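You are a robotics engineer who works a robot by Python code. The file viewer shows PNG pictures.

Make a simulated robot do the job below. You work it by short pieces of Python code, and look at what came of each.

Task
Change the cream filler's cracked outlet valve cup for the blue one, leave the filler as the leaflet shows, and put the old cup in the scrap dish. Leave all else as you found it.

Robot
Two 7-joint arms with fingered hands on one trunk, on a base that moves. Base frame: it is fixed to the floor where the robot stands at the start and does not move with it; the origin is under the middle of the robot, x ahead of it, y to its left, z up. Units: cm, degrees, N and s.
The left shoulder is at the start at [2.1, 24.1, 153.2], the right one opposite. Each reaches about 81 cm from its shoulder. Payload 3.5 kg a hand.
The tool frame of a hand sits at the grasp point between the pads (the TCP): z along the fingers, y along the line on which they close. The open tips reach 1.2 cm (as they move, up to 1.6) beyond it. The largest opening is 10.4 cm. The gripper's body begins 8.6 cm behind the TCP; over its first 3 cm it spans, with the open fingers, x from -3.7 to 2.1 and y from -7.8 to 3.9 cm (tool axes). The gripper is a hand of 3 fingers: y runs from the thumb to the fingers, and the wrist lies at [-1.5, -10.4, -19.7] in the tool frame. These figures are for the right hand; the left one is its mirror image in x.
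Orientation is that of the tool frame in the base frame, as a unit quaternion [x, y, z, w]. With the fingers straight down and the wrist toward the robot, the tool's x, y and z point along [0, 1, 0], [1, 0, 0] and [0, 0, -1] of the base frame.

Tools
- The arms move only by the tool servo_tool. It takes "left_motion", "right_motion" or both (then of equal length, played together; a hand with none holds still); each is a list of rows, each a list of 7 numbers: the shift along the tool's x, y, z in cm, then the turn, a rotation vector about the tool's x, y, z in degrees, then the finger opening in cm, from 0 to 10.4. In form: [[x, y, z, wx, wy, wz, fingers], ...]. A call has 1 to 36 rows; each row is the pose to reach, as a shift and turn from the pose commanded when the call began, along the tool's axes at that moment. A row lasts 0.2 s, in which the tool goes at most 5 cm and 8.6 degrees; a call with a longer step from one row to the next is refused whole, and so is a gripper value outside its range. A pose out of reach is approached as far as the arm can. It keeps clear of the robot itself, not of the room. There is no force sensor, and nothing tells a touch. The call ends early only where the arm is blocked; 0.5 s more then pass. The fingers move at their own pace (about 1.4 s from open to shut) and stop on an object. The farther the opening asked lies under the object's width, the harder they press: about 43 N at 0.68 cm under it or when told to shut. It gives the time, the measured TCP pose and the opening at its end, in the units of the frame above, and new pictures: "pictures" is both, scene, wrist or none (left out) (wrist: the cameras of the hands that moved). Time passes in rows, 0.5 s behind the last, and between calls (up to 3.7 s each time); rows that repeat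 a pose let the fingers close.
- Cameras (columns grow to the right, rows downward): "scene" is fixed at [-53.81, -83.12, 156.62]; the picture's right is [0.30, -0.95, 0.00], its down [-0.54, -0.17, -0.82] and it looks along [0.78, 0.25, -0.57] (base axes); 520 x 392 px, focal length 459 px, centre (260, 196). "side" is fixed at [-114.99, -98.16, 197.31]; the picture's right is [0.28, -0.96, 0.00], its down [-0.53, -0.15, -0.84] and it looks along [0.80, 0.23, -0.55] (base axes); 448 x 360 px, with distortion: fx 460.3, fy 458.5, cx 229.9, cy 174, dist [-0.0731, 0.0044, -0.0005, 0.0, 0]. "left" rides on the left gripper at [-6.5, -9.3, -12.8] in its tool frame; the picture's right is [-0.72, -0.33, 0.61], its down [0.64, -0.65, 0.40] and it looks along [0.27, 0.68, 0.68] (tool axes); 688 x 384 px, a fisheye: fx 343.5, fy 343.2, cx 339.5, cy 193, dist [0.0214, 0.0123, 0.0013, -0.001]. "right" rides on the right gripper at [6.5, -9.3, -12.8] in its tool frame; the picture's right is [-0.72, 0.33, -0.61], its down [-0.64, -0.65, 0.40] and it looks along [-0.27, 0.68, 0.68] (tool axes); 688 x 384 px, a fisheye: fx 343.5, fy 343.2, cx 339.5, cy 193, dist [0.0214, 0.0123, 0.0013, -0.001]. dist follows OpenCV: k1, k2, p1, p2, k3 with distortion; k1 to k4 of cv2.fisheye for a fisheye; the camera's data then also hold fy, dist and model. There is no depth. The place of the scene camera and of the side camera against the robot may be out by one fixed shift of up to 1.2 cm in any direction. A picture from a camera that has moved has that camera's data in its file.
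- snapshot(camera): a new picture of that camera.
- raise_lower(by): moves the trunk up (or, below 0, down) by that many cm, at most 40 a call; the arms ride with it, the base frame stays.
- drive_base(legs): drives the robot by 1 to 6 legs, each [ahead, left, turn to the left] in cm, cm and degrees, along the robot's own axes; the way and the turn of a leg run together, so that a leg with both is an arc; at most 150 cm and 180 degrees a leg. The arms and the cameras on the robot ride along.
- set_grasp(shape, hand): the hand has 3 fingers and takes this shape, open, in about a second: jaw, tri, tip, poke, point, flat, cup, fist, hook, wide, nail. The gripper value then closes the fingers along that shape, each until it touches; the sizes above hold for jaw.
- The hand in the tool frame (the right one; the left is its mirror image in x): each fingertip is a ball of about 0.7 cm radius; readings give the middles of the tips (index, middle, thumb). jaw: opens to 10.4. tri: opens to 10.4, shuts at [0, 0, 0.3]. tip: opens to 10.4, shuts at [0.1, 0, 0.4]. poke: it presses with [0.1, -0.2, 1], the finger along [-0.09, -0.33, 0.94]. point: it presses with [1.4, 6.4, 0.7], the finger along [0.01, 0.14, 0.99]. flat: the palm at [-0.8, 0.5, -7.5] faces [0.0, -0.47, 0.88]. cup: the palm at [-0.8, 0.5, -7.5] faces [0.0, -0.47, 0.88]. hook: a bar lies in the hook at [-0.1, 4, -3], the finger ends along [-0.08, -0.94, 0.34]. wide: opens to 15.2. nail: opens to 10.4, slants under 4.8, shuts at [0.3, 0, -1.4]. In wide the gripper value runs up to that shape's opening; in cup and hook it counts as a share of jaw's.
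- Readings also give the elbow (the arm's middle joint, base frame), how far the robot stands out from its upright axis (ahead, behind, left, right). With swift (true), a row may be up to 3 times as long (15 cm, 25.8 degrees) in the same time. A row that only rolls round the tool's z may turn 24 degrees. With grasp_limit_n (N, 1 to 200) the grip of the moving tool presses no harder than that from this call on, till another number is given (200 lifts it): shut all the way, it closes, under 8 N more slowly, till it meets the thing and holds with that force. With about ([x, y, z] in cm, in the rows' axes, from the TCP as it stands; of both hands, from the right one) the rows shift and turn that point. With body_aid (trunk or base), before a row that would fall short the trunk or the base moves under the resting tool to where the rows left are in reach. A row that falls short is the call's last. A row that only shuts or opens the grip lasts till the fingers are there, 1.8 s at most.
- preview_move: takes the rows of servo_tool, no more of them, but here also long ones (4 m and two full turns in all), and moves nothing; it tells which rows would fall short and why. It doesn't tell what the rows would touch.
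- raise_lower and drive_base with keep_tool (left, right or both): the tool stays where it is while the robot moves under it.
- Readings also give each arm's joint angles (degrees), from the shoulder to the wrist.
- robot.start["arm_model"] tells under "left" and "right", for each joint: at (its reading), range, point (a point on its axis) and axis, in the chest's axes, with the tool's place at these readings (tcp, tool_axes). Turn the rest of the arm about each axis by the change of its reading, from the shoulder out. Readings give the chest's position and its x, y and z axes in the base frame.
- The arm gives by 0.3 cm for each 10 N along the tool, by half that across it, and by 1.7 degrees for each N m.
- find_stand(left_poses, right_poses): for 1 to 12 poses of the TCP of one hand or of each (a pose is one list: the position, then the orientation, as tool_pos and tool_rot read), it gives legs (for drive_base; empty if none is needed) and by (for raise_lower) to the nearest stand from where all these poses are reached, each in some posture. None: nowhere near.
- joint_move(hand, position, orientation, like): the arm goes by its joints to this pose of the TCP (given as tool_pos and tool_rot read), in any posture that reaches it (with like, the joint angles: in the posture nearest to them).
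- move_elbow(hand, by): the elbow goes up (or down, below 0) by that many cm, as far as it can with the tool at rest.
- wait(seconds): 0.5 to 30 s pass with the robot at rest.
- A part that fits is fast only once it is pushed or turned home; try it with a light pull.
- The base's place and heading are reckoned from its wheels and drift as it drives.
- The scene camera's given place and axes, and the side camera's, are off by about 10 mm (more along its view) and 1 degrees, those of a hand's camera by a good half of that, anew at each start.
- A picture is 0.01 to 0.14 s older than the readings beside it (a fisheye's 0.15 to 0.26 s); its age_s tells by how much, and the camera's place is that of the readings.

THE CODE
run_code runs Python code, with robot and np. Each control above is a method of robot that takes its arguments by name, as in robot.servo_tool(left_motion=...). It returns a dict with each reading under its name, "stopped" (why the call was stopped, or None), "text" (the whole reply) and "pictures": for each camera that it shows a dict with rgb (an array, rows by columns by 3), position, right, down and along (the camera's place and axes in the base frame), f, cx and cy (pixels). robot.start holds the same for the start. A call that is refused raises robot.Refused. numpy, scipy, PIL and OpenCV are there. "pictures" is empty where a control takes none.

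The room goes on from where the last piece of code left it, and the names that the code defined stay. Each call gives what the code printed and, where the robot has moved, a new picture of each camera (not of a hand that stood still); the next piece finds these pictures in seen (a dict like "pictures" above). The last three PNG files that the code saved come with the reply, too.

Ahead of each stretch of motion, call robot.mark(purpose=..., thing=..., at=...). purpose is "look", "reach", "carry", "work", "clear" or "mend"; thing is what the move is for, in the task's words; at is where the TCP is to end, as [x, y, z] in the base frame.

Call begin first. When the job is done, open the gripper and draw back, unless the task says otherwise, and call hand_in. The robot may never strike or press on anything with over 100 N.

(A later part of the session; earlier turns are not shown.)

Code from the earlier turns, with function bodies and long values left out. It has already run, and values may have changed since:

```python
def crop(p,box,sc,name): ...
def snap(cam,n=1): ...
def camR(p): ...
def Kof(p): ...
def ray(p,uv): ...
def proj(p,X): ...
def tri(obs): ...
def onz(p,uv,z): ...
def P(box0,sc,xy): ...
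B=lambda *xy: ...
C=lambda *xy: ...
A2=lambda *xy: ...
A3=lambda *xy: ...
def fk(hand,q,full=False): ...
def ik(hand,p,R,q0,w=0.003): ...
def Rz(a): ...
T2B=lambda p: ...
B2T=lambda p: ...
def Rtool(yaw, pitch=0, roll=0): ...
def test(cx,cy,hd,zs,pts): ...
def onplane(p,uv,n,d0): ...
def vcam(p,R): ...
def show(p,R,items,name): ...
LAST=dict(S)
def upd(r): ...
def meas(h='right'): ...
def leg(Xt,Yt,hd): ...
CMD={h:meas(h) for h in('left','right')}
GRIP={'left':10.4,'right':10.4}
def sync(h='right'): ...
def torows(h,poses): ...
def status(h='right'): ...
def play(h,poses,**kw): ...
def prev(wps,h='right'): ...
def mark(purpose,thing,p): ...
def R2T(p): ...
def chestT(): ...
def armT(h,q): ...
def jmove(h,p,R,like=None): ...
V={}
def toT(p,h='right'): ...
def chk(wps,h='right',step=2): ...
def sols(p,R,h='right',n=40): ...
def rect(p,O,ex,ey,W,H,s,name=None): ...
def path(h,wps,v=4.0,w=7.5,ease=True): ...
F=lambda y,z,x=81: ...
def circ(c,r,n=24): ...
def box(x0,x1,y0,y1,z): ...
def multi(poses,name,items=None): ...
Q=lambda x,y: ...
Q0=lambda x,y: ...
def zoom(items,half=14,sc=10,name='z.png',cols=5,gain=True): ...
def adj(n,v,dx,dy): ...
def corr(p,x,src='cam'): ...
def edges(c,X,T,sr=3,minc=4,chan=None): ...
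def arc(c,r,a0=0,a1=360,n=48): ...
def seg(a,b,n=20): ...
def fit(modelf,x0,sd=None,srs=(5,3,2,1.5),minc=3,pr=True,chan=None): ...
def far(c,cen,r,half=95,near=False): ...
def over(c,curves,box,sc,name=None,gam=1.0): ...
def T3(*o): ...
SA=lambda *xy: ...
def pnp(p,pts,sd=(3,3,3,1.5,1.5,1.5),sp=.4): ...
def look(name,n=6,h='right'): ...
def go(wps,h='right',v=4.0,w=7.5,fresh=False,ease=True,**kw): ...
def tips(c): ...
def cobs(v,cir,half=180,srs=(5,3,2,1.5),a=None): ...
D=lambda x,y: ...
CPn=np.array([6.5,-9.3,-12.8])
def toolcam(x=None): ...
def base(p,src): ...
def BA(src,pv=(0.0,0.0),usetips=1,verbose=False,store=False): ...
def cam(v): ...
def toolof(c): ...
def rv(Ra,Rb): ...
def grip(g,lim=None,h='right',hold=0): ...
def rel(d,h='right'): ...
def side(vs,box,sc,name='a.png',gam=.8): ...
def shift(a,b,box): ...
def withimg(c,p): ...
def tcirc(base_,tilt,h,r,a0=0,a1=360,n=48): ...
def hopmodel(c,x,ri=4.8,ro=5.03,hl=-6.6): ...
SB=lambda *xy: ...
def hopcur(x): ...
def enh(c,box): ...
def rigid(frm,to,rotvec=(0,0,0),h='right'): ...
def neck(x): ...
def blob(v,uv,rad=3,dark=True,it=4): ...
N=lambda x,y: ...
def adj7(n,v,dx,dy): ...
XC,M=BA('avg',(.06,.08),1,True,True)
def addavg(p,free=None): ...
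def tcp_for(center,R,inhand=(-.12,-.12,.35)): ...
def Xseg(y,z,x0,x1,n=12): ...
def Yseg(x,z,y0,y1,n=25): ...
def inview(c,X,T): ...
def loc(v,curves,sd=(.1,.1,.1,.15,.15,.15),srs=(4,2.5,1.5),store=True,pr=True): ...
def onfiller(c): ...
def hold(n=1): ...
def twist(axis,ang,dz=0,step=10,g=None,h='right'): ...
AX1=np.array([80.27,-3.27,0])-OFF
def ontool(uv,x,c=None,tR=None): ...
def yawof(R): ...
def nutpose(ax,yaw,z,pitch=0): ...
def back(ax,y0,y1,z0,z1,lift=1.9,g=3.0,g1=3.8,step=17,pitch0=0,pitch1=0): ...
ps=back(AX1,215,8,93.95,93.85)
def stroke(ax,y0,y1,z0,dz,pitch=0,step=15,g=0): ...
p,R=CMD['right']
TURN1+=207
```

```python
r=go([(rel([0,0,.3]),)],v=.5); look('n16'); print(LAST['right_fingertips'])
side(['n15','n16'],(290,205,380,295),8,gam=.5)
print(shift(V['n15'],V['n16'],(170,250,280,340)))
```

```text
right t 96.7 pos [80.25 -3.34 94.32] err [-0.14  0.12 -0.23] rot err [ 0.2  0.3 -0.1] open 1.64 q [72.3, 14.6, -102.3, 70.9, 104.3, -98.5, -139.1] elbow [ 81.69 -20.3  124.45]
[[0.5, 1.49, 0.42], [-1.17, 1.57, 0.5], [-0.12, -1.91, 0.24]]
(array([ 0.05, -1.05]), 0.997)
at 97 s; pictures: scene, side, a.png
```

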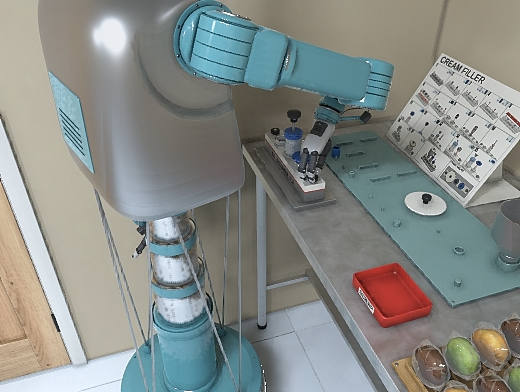

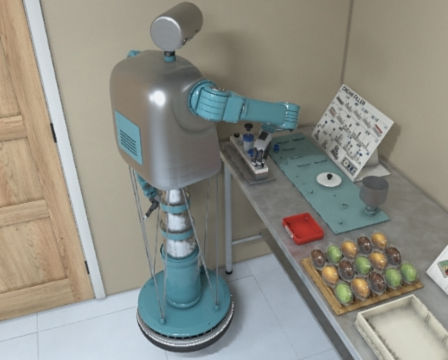

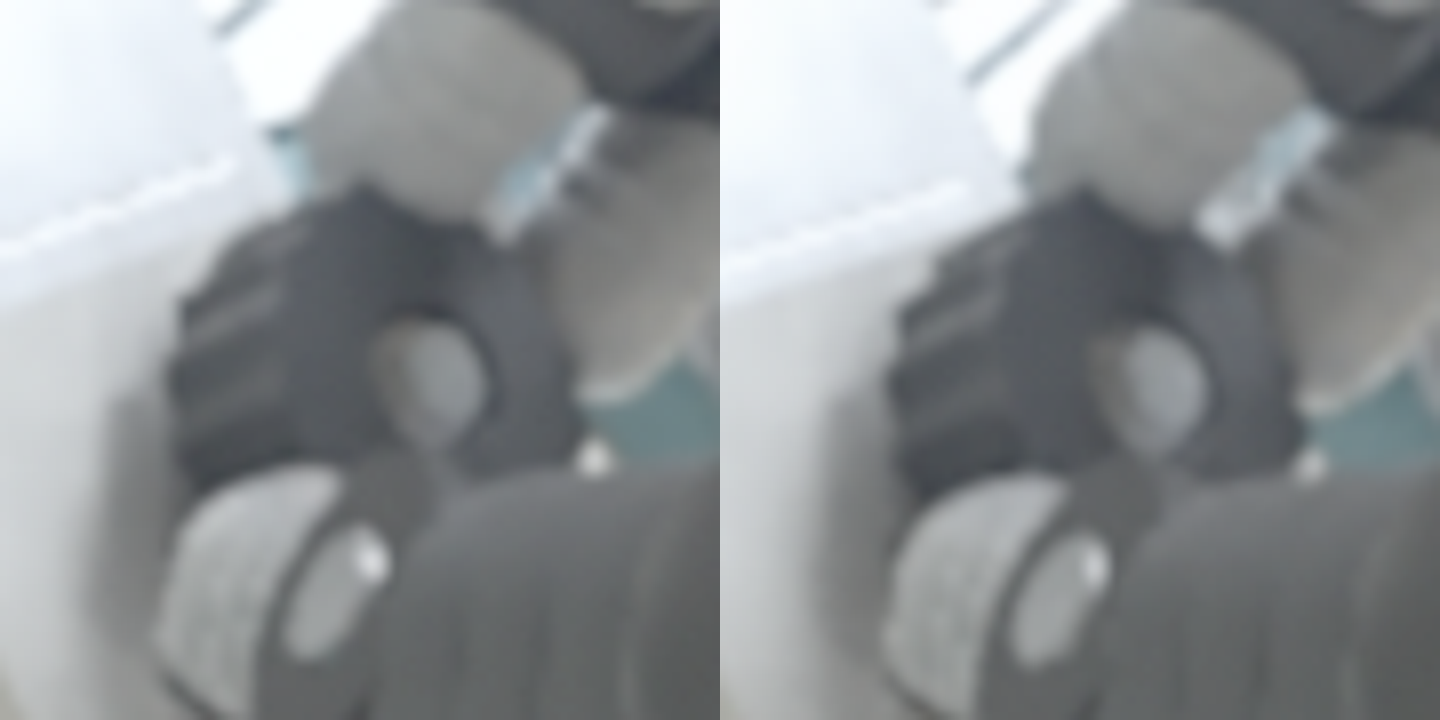

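```python
PITCH=.125
def stroke(ax,y0,y1,z0,pull=.35,pitch=4,step=15,g=0):
    n=int(np.ceil(abs(y1-y0)/step)); fr=np.r_[.5,np.arange(1.5,n),n-.12,n]/n
    out=[(*nutpose(ax,y0+(y1-y0)*f,z0+f*(y1-y0)/360*PITCH+(pull*.3 if pull>0 else 0)*f,pitch),g) for f in fr]
    if pull: p,R,_=out[-1]; out[-1]=(p+[0,0,pull*.5],R,g); out.append((p+[0,0,pull*.8],R,g))
    return out
def cycle(ax,turned,y_now,y0,y1,zb=93.78,pitch=4,name='t',pull=.35,lim=18):
    z=zb+turned/360*PITCH
    ps=back(ax,y_now,y0,z+.1,z,pitch0=pitch,pitch1=pitch,step=20); ps.append((*ps[-1][:2],0))
    play('right',ps,swift=True,grasp_limit_n=lim); print(LAST['right_fingertips'])
    if LAST.get('stopped'): return turned
    play('right',stroke(ax,y0,y1,z,pull,pitch),swift=True); look(name); print(LAST['right_fingertips'])
    return turned+(y1-y0)
TURN1=cycle(AX1,TURN1,215,-8,217,name='n17'); print(TURN1)
side(['n16','n17'],(290,205,380,295),8,gam=.5)
```

```text
right t 102.5 pos [80.26 -3.35 93.91] err [-0.13 -0.13 -0.01] rot err [-0.2 -0.1 -0.3] open 1.78 q [22.0, 25.0, -65.4, 119.8, -13.3, -105.8, 87.3] elbow [ 67.35 -30.56 108.9 ]
[[0.58, 1.7, 0.35], [-1.13, 0.92, 0.43], [-0.04, -2.18, 0.3]]
right t 106.5 pos [80.21 -3.39 94.22] err [-0.18  0.07 -0.17] rot err [0.1 0.3 0.1] open 1.28 q [73.0, 13.7, -104.0, 70.6, 104.5, -98.2, -140.8] elbow [ 81.83 -19.74 124.7 ]
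[[0.65, 1.3, 0.35], [-1.24, 1.0, 0.45], [0.21, -1.61, 0.22]]
639
at 106 s; pictures: scene, right, side, a.png
```

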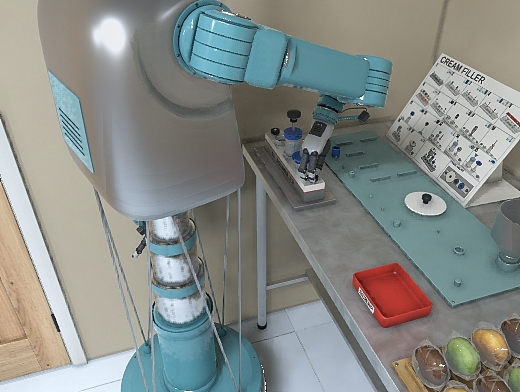

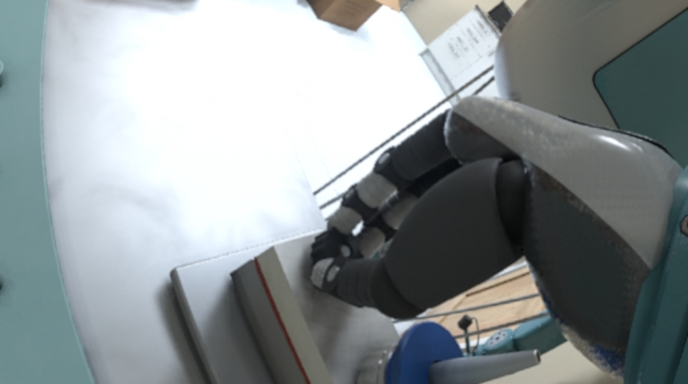

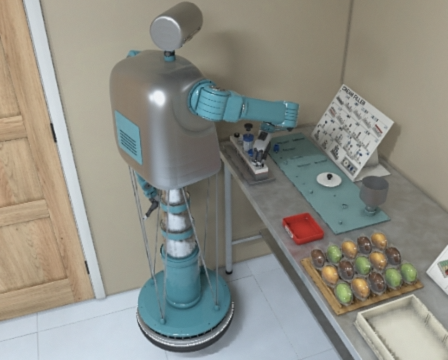

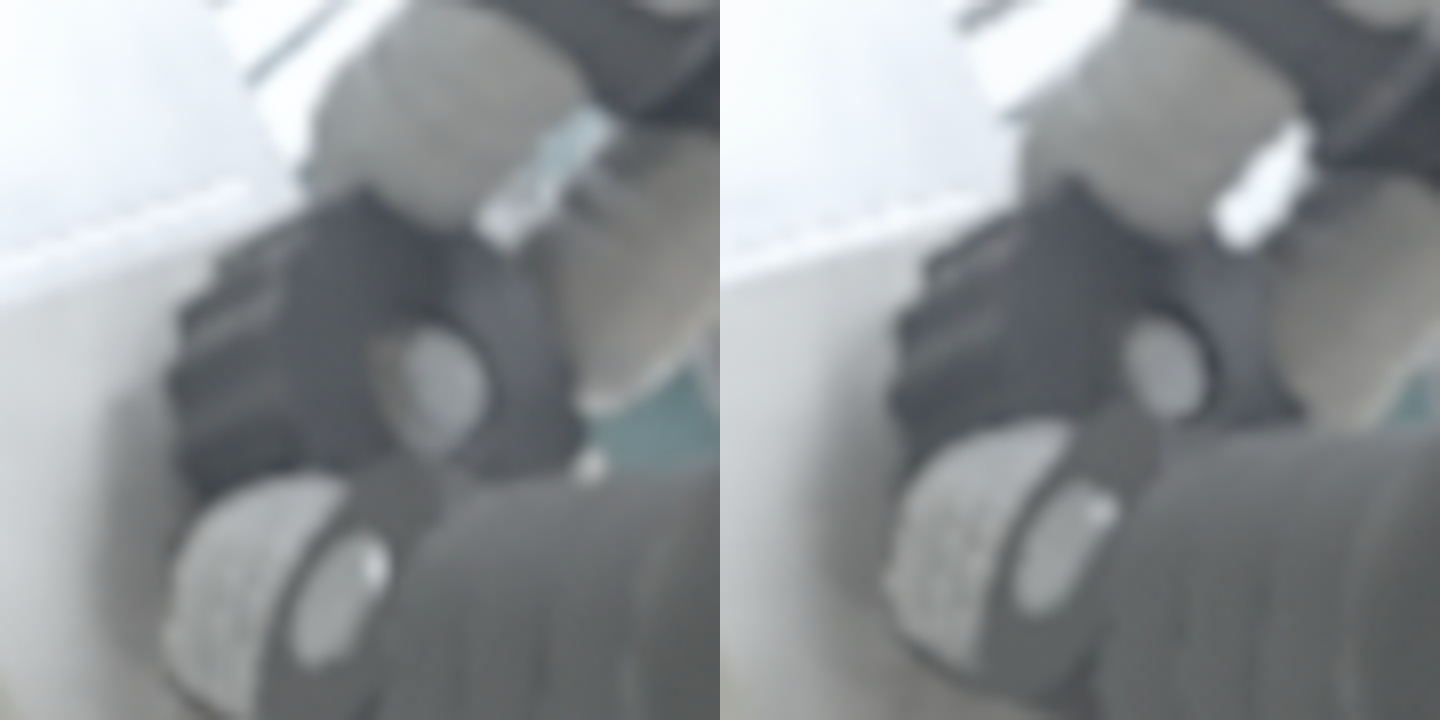

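```python
TURN1=cycle(AX1,TURN1,217,-8,217,name='n18'); print(TURN1)
side(['n17','n18'],(290,205,380,295),8,gam=.5)
```

```text
right t 112.2 pos [80.14 -3.06 94.14] err [-0.25  0.15  0.14] rot err [ 0.   0.5 -0.1] open 2.05 q [24.1, 25.6, -67.3, 120.0, -11.1, -106.4, 89.2] elbow [ 67.98 -30.79 109.3 ]
[[0.7, 1.76, 0.36], [-1.07, 1.57, 0.24], [0.01, -1.82, 0.23]]
right t 116.2 pos [80.37 -3.36 94.28] err [-0.02  0.11 -0.19] rot err [-0.   0.2  0. ] open 1.75 q [74.5, 13.5, -105.9, 70.9, 106.3, -97.3, -140.7] elbow [ 82.02 -19.43 124.99]
[[0.58, 1.68, 0.41], [-1.19, 1.61, 0.38], [0.06, -1.8, 0.28]]
864
at 116 s; pictures: scene, right, side, a.png
```

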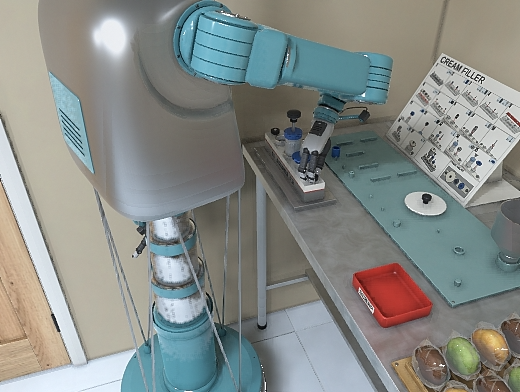

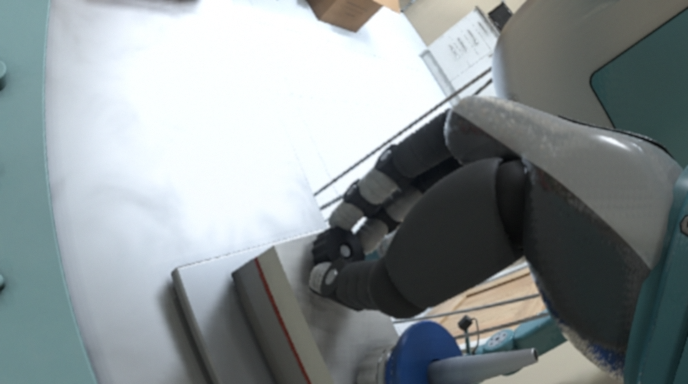

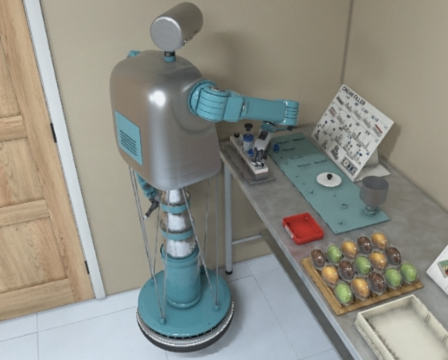

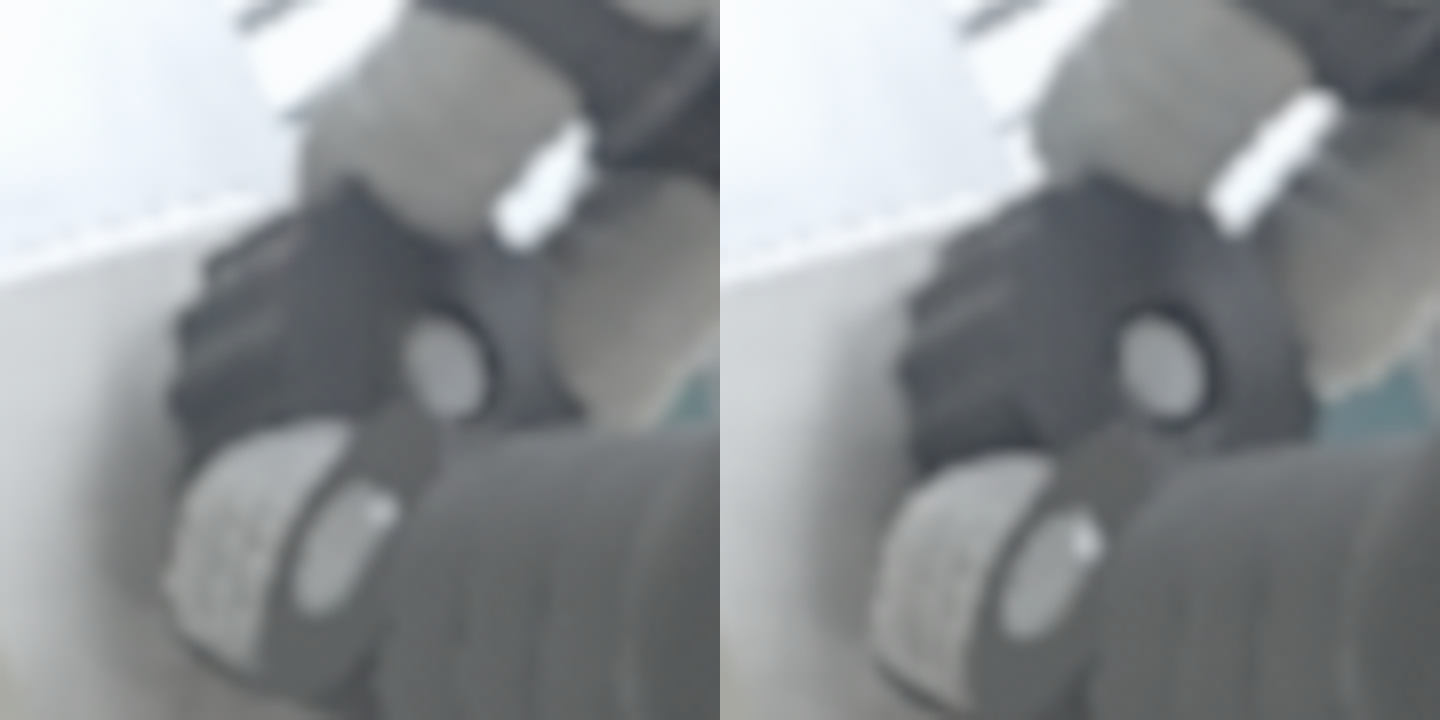

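```python
TURN1=cycle(AX1,TURN1,217,-8,217,name='n19'); print(TURN1)
side(['n18','n19'],(290,205,380,295),8,gam=.5)
```

```text
right t 121.8 pos [80.29 -3.1  94.19] err [-0.1   0.12  0.11] rot err [-0.2  0.3 -0.3] open 1.81 q [25.3, 25.8, -68.5, 120.0, -10.3, -107.1, 90.3] elbow [ 68.39 -30.63 109.61]
[[0.64, 1.55, 0.46], [-1.06, 1.67, 0.42], [-0.01, -2.05, 0.3]]
right t 125.7 pos [80.25 -3.45 94.45] err [-0.14  0.01 -0.09] rot err [-0.1  0.1  0. ] open 1.7 q [75.8, 13.4, -108.0, 71.4, 107.9, -96.0, -140.8] elbow [ 82.12 -19.47 125.51]
[[0.56, 1.55, 0.59], [-1.1, 1.66, 0.28], [-0.15, -1.92, 0.38]]
1089
at 126 s; pictures: scene, side, a.png
```

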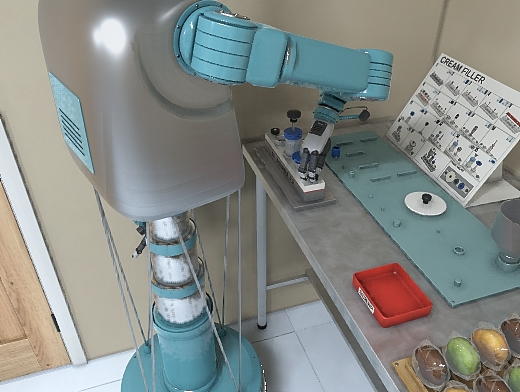

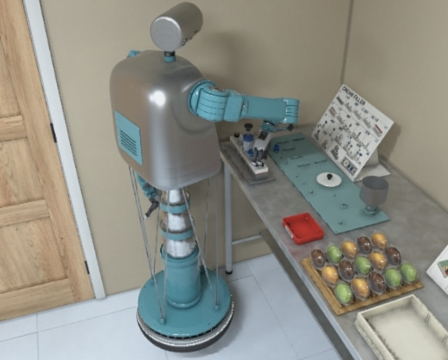

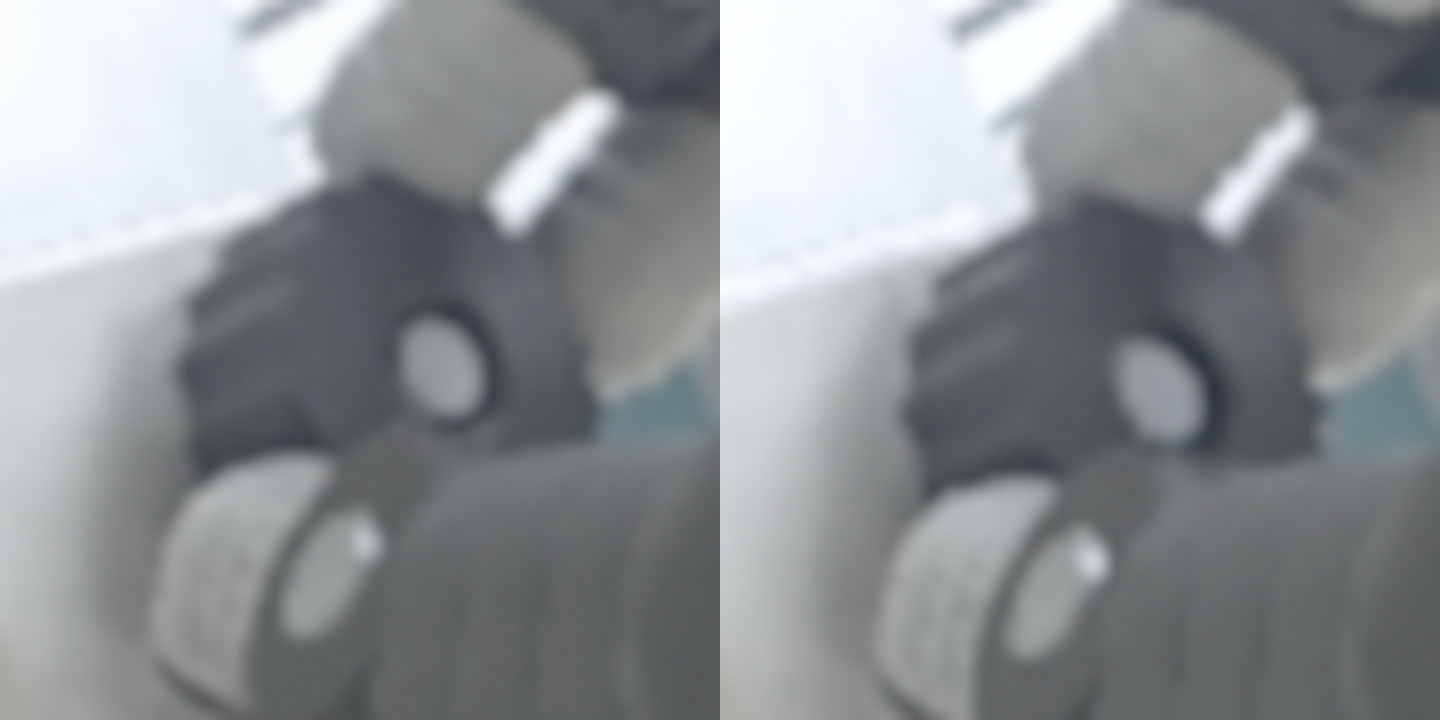

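```python
def zerr():
    t,R=meas(); p=V[list(V)[-1]]; addavg(p); return p['avg'][0][2]-CMD['right'][0][2]
TURN1=cycle(AX1,TURN1,217,-8,217,name='n20',pull=.42); print(TURN1,zerr())
side(['n19','n20'],(290,205,380,295),8,gam=.5)
```

```text
right t 131.7 pos [80.12 -2.95 94.33] err [-0.27  0.27  0.17] rot err [-0.   0.1 -0.1] open 1.94 q [28.1, 26.7, -71.4, 120.2, -8.3, -107.5, 93.1] elbow [ 69.58 -30.69 110.21]
[[0.63, 1.49, 0.42], [-1.0, 1.59, 0.36], [0.02, -1.93, 0.3]]
right t 135.6 pos [80.27 -3.31 94.5 ] err [-0.12  0.15 -0.2 ] rot err [ 0.1  0.3 -0.2] open 1.84 q [76.9, 12.7, -110.2, 70.6, 110.0, -94.5, -141.7] elbow [ 81.97 -19.01 126.52]
[[0.67, 1.52, 0.4], [-1.0, 1.59, 0.36], [-0.01, -1.85, 0.31]]
1314 -0.1826239237504126
at 136 s; pictures: scene, side, a.png
```

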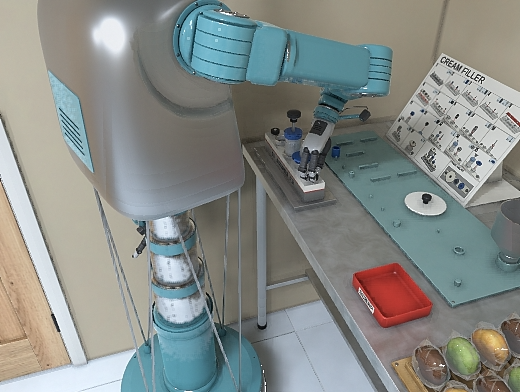

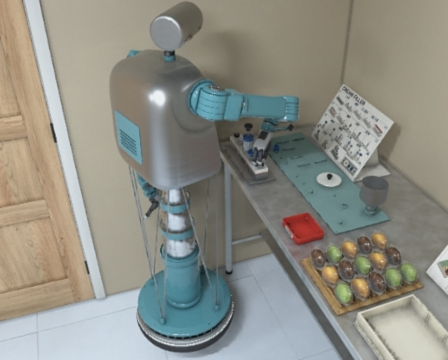

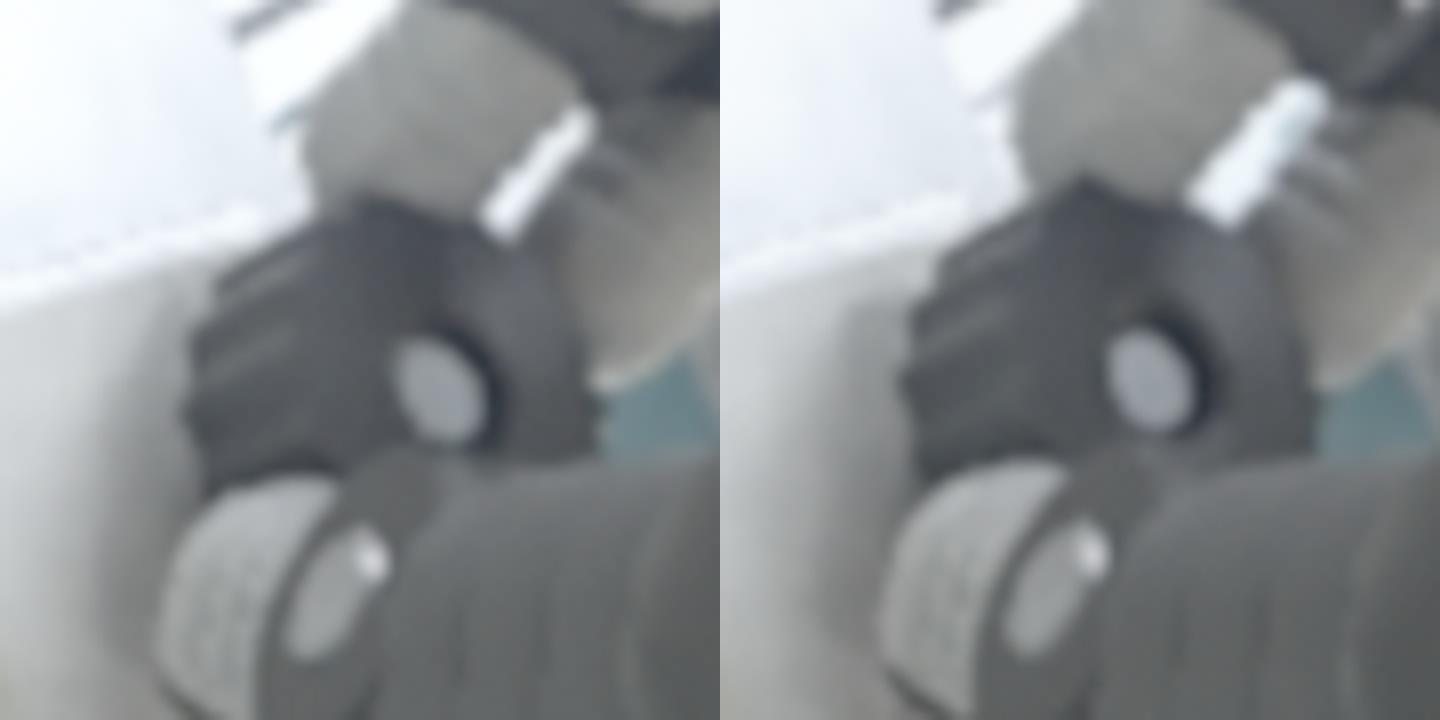

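```python
names=['n20']
for k in range(3):
    nm=f'n{21+k}'; TURN1=cycle(AX1,TURN1,217,-8,217,name=nm,pull=.42); names.append(nm); ze=zerr(); print('>>',TURN1,round(ze,2))
    if ze>-.07 or LAST.get('stopped'): break
side(names,(295,215,370,285),5.5,gam=.5)
```

```text
right t 141.2 pos [80.19 -3.03 94.38] err [-0.2   0.18  0.14] rot err [0.1 0.3 0.1] open 1.86 q [33.0, 28.2, -76.5, 120.5, -4.1, -108.0, 98.0] elbow [ 71.46 -30.9  110.99]
[[0.65, 1.58, 0.46], [-1.0, 1.59, 0.36], [0.03, -1.98, 0.43]]
right t 145.6 pos [80.21 -3.25 94.94] err [-0.18  0.21  0.16] rot err [-0.1  0.1 -0.3] open 1.73 q [78.9, 12.6, -112.4, 71.7, 112.3, -93.6, -141.4] elbow [ 82.46 -19.01 127.05]
[[0.66, 1.27, 0.38], [-1.04, 1.32, 0.3], [0.15, -1.7, 0.2]]
>> 1539 0.21
at 146 s; pictures: scene, right, side, a.png
```

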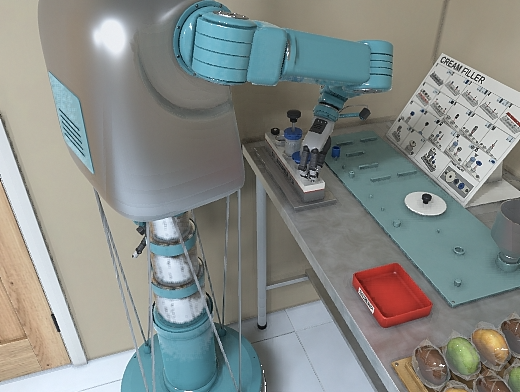

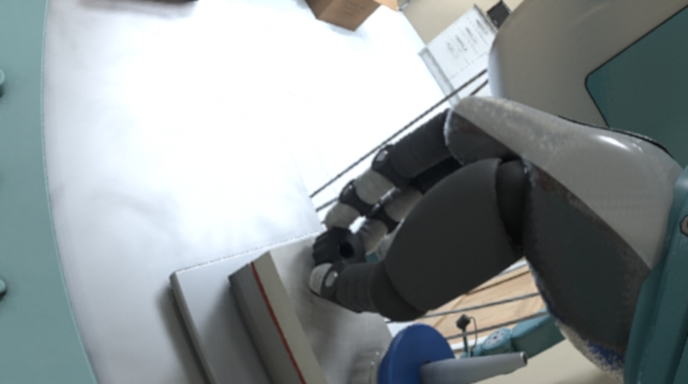

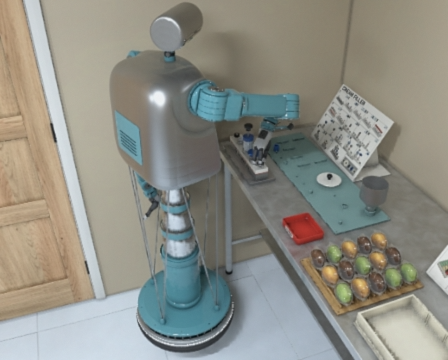

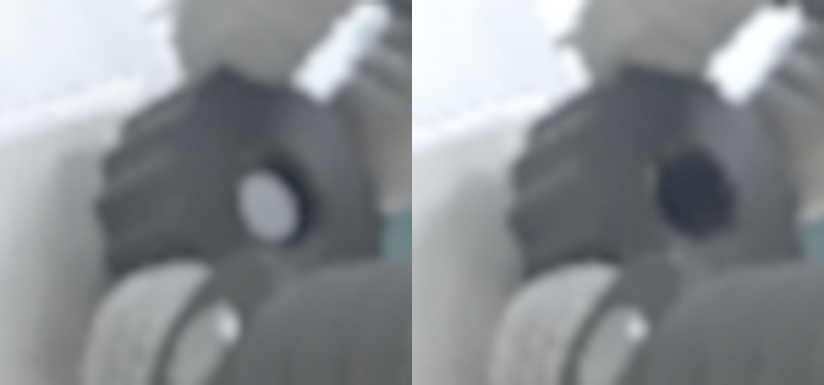

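```python
mark('carry','cream filler near nut',[95.5,-10.5,88.2])
r=go([(rel([0,0,2.2]),)],v=1.0); look('n22',4)
w=[([86,-6.5,97],Rtool(150,4)),([92,-9.5,95],Rtool(80,4)),([95.6,-10.5,91],Rtool(10,4))]
r=go(w,w=15,swift=True); K1=look('k1'); print(LAST['right_fingertips'])
side(['n22','k1'],(200,150,420,384),3.3,gam=.6)
```

```text
right t 146.8 pos [80.11 -3.25 97.08] err [-0.29  0.21  0.1 ] rot err [-0.   0.1 -0.2] open 1.63 q [81.1, 14.1, -110.9, 75.3, 113.2, -95.0, -139.2] elbow [ 82.92 -19.46 128.29]
right t 151.2 pos [ 95.43 -10.5   91.19] err [-0.17  0.    0.19] rot err [ 0.  -0.1  0. ] open 1.49 q [29.8, 43.6, -56.7, 103.0, 8.8, -64.1, 67.8] elbow [ 71.27 -38.78 114.84]
[[0.66, 1.27, 0.38], [-1.07, 1.35, 0.33], [0.04, -1.66, 0.32]]
at 151 s; pictures: scene, right, side, a.png
```

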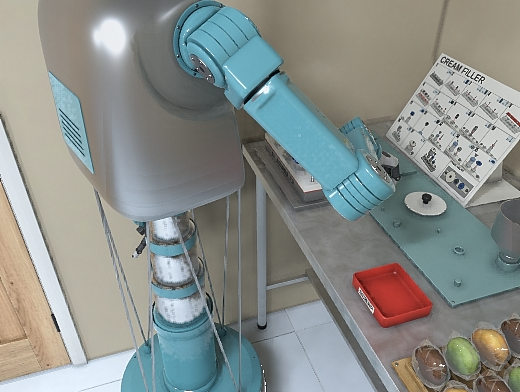

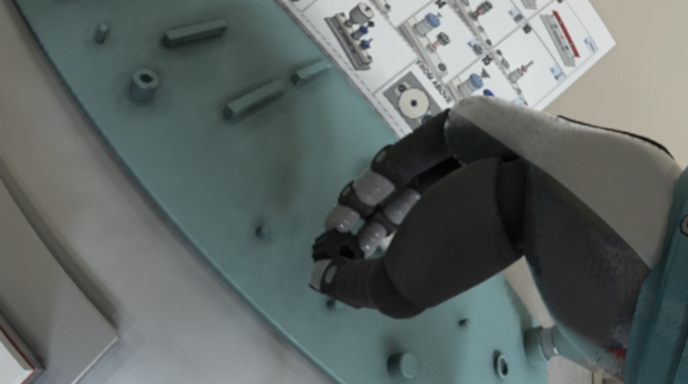

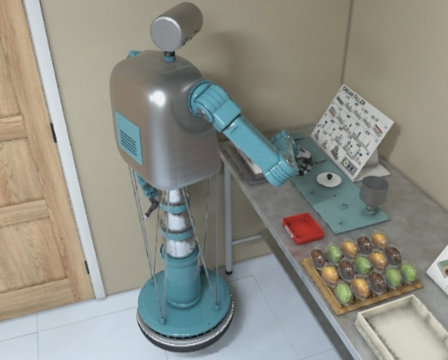

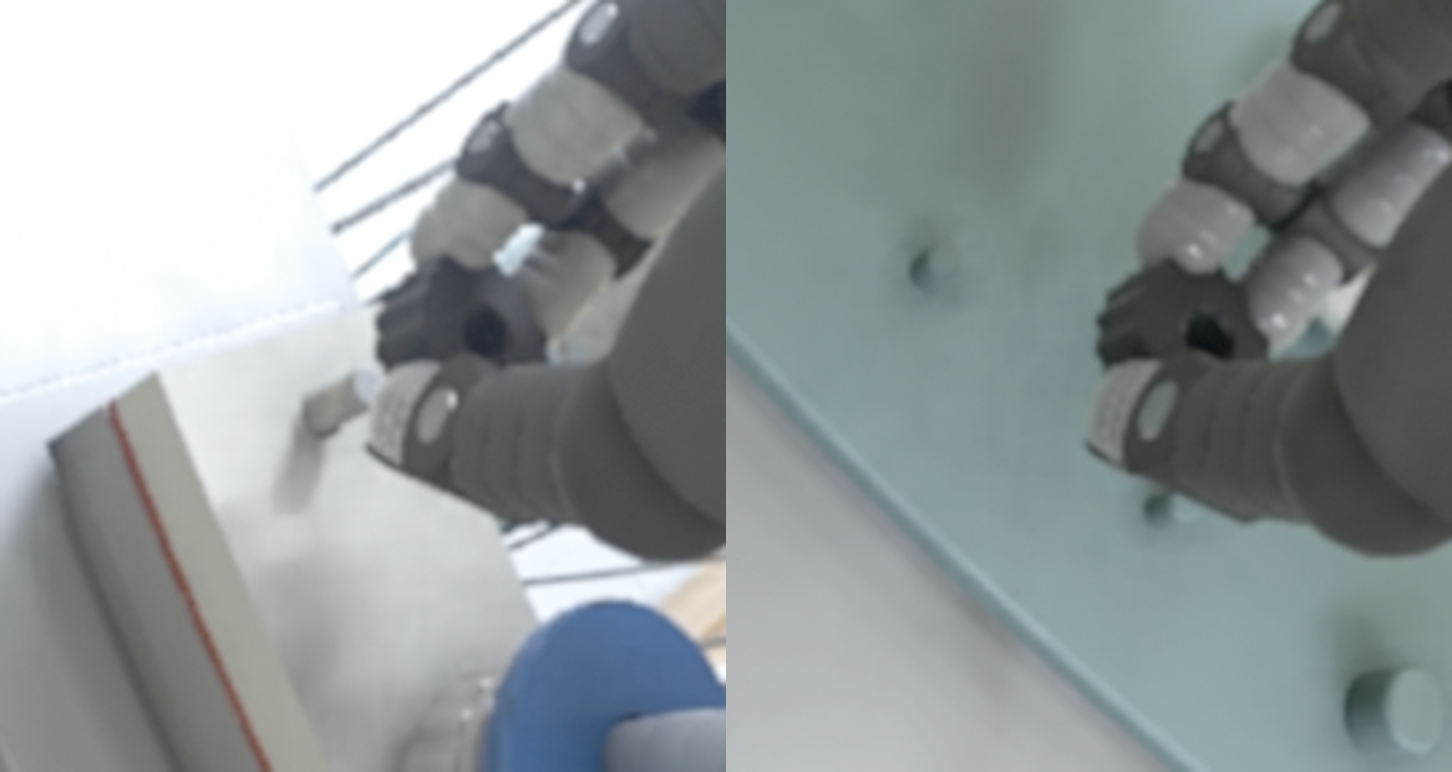

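```python
NP1=np.array([95.6,-10.5,88.2])
r=go([(NP1,)],v=1.5); look('k2',4); print(LAST['right_fingertips'])
mark('clear','cream filler near nut',NP1+[0,0,3])
r=grip(4.0); look('k3',4); print(LAST['right_fingertips'])
side(['k2','k3'],(270,190,400,320),5,gam=.6)
FN=np.array([80.2,25.3,93.85])
for y in(-30,-15,0,30,60,90,120,150):
    o=sols(FN,Rtool(y,2),n=14); R=Rtool(y,2); print(y,'cam',(FN+R@CPn).round(1),'wrist',(FN+R@[-1.5,-10.4,-19.7]).round(1),len(o),[ (a[0][2],a[2]) for a in o][::3])
```

```text
right t 152.4 pos [ 95.55 -10.42  88.21] err [-0.05  0.08  0.01] rot err [ 0.  -0.1  0. ] open 1.49 q [28.2, 41.2, -57.3, 97.6, 5.8, -59.9, 68.6] elbow [ 71.06 -37.72 114.09]
[[0.66, 1.27, 0.38], [-1.07, 1.35, 0.33], [0.04, -1.66, 0.32]]
right t 153.8 pos [ 95.54 -10.4   88.23] err [-0.06  0.1   0.03] rot err [ 0.  -0.1  0. ] open 3.84 q [28.2, 41.3, -57.3, 97.7, 5.9, -59.9, 68.6] elbow [ 71.06 -37.72 114.09]
[[0.58, 2.68, 0.43], [-1.18, 2.73, 0.38], [-0.02, -2.78, 0.26]]
-30 cam [ 75.   35.8 106.3] wrist [ 69.9  29.5 113.2] 0 []
-15 cam [ 72.5  34.1 106.3] wrist [ 69.1  26.7 113.2] 0 []
0 cam [ 70.5  31.8 106.3] wrist [ 69.1  23.8 113.2] 0 []
30 cam [ 68.5  26.1 106.3] wrist [ 71.4  18.5 113.2] 9 [(np.float64(111.0), np.float64(3.0)), (np.float64(111.0), np.float64(3.0)), (np.float64(114.0), np.float64(11.0))]
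60 cam [ 69.7  20.1 106.3] wrist [ 76.   15.  113.2] 10 [(np.float64(110.0), np.float64(3.0)), (np.float64(110.0), np.float64(3.0)), (np.float64(112.0), np.float64(16.0)), (np.float64(124.0), np.float64(19.0))]
90 cam [ 73.7  15.6 106.3] wrist [ 81.7  14.2 113.2] 9 [(np.float64(112.0), np.float64(8.0)), (np.float64(112.0), np.float64(3.0)), (np.float64(119.0), np.float64(21.0))]
120 cam [ 79.4  13.6 106.3] wrist [ 87.   16.5 113.2] 8 [(np.float64(118.0), np.float64(4.0)), (np.float64(118.0), np.float64(5.0)), (np.float64(124.0), np.float64(10.0))]
150 cam [ 85.4  14.8 106.3] wrist [ 90.5  21.1 113.2] 0 []
at 154 s; pictures: scene, right, side, a.png
```

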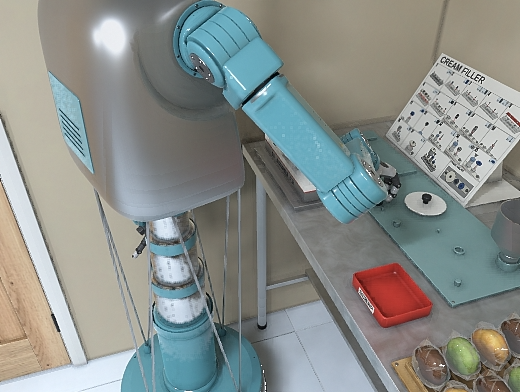

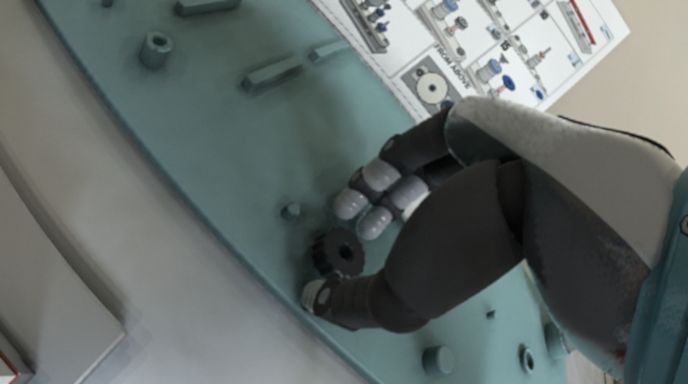

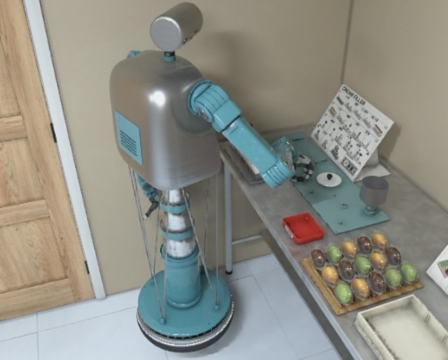

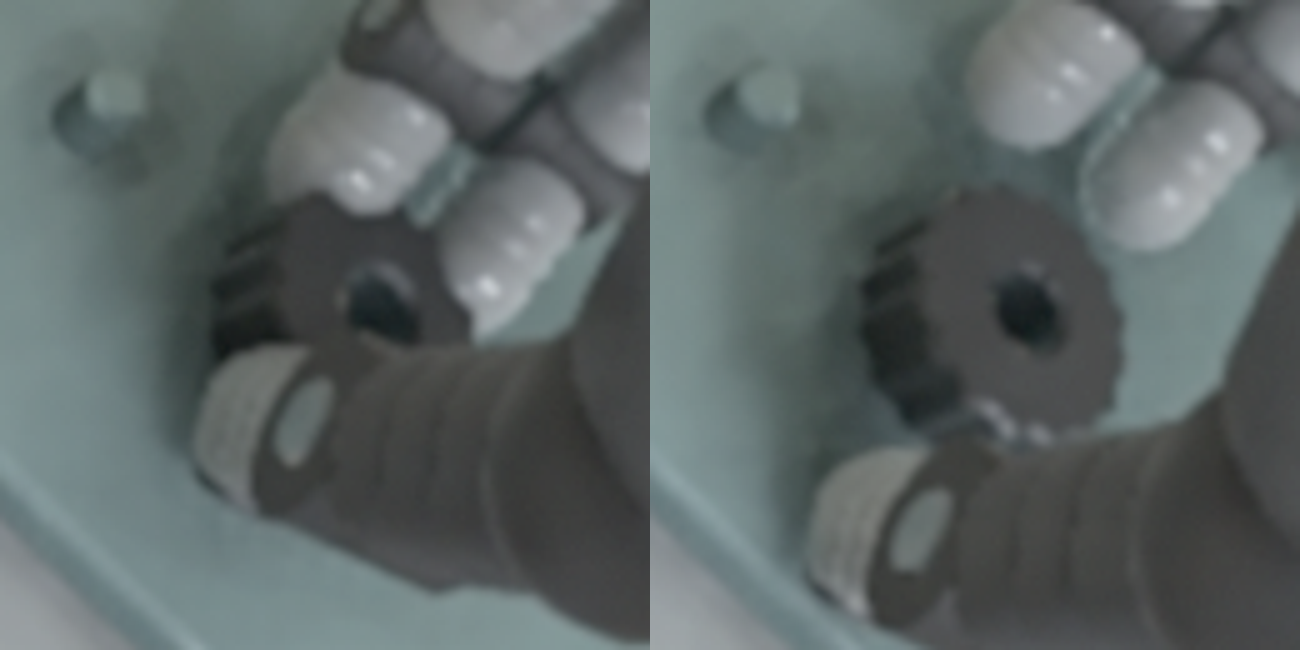

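```python
for v,uv in(('c2',(30,294)),('d1',(50,309)),('d1',(100,295)),('g1',(40,329)),('n1',(20,266))): print(v,'wall base',onz(cam(v),uv,-.5))
for v,uv in(('d1',(95,201)),('d1',(200,180)),('g1',(80,210)),('g1',(180,192))): print(v,'table end',onz(cam(v),uv,86.7))
fn=fit(lambda x:[(cam(v),*far(cam(v),[x[0],x[1],93.81],1.37,100)) for v in('g5',)]+[(cam(v),*far(cam(v),[x[0],x[1],92.6],1.37,60,True)) for v in('g5','g4')],[80.2,25.3],srs=(4,2,1.5))
over(cam('g5'),[arc([*fn,93.81],1.37)[0]],(160,215,230,285),10,'a.png',.6)
w=[(rel([0,0,6]),None,4),([92,6,108],Rtool(25)),([85,21,108],Rtool(35)),([80.3,25.3,99],Rtool(30),4.6),([80.3,25.3,93.8],Rtool(22))]
chk(w); prev(w)
```

```text
c2 wall base [63.6  35.16 -0.5 ]
d1 wall base [57.71 35.83 -0.5 ]
d1 wall base [75.6  35.54 -0.5 ]
g1 wall base [61.91 36.89 -0.5 ]
n1 wall base [69.   35.14 -0.5 ]
d1 table end [73.06 33.9  86.7 ]
d1 table end [86.57 34.05 86.7 ]
g1 table end [72.72 33.87 86.7 ]
g1 table end [84.85 33.99 86.7 ]
  fit [80.478 25.38 ] n 93 of 108 med px 0.27
0 [ 95.6 -10.5  90.6] e 0.0 q [ 30.  43. -56. 102.   9. -63.  67.] elb [ 71. -38. 115.] wr [ 84. -14. 110.] cam [ 85.  -6. 103.]
2 [94.9 -7.3 96.9] e 0.0 q [ 36.  42. -56. 110.  15. -74.  63.] elb [ 73. -37. 116.] wr [ 84. -11. 116.] cam [ 84.  -3. 109.]
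4 [ 93.6  -1.3 101.9] e 0.0 q [ 44.  34. -57. 111.  21. -83.  58.] elb [ 76. -33. 116.] wr [ 84.  -6. 121.] cam [ 83.   2. 114.]
6 [ 92.3   4.7 106.9] e 0.0 q [ 52.  25. -57. 108.  26. -91.  55.] elb [ 79. -27. 118.] wr [ 83.  -1. 127.] cam [ 81.   7. 120.]
8 [ 89.4  11.6 108. ] e 0.0 q [ 56.  14. -61. 102.  25. -93.  55.] elb [ 79. -21. 118.] wr [ 81.   5. 128.] cam [ 78.  13. 121.]
10 [ 86.1  18.7 108. ] e 0.0 q [ 59.   3. -65.  93.  23. -91.  54.] elb [ 78. -15. 119.] wr [ 78.  12. 128.] cam [ 75.  19. 121.]
12 [ 82.7  23.1 103.6] e 0.0 q [ 56.  -6. -70.  84.  17. -87.  59.] elb [ 75. -11. 118.] wr [ 75.  16. 123.] cam [ 72.  24. 116.]
14 [80.3 25.3 96.8] e 0.0 q [ 50. -12. -75.  71.   9. -81.  68.] elb [ 71.  -9. 116.] wr [ 72.  19. 116.] cam [ 69.  27. 110.]
16 [80.3 25.3 93.9] e 0.0 q [ 48. -15. -76.  64.   6. -78.  73.] elb [ 70.  -8. 115.] wr [ 71.  20. 114.] cam [ 69.  28. 107.]
17 [80.3 25.3 93.8] e 0.0 q [ 48. -15. -76.  64.   5. -78.  73.] elb [ 70.  -8. 115.] wr [ 71.  20. 114.] cam [ 69.  28. 107.]
every row is in reach
right fingertips at the last pose, as now bent (base frame): [[70.4, -50.6, 93.5], [69.5, -52.1, 93.5], [65.5, -48.2, 93.6]]
at 154 s; pictures: scene, side, a.png
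```

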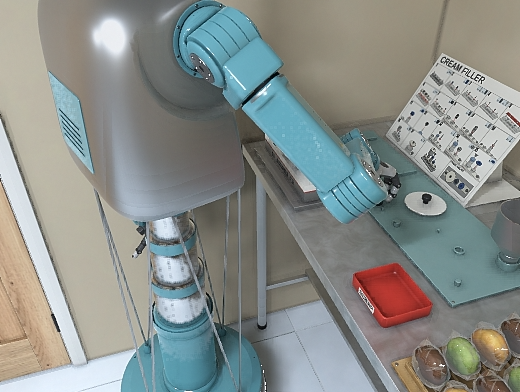

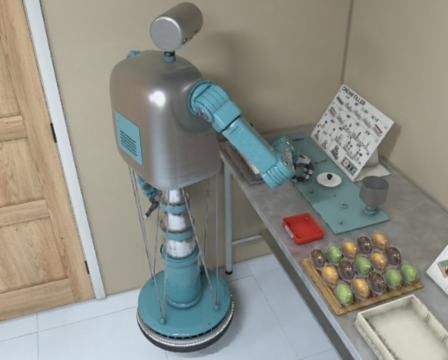

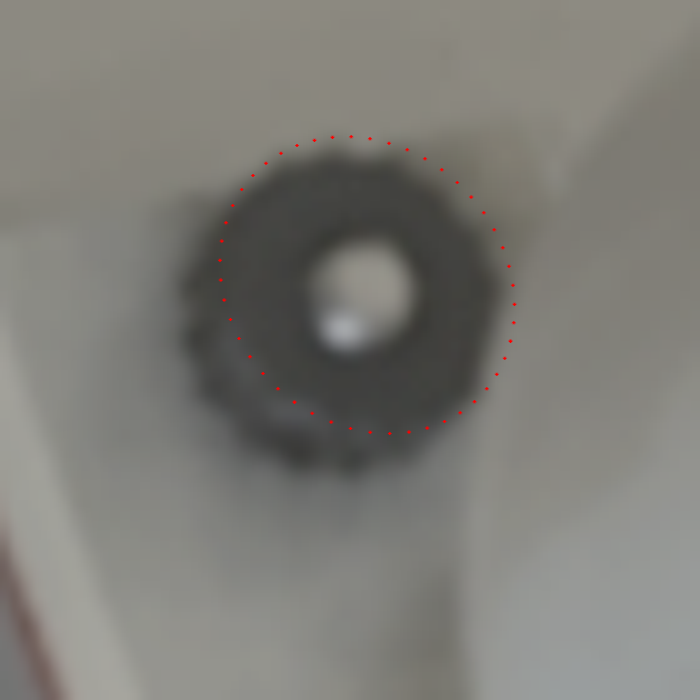

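```python
mark('reach','cream filler far nut',[80.3,25.3,93.8])
w=[(rel([0,0,5]),None,4,2.5),([93,6,105],Rtool(25)),([88,22,104],Rtool(30)),([80.4,25.3,97.5],Rtool(24),4.6,3)]
r=go(w); V_=look('p1'); V['p1']['free']=1; P1=cam('p1')
fn=fit(lambda x:[(P1,*far(P1,[x[0],x[1],93.81],1.37,100))],[80.3,25.3],srs=(4,2,1.5))
over(P1,[arc([*fn,93.81],1.37)[0],[M['footFL']],tips(P1)],(100,100,440,384),3.2,'a.png',.6)
```

```text
right t 157.9 pos [80.14 25.35 97.74] err [-0.26  0.05  0.24] rot err [-0.2  0.4  0.1] open 4.38 q [60.2, -11.7, -87.5, 70.9, 21.4, -80.5, 80.5] elbow [ 74.35  -8.34 119.94]
  fit [80.393 25.142] n 31 of 36 med px 0.31
at 158 s; pictures: scene, right, side, a.png
```

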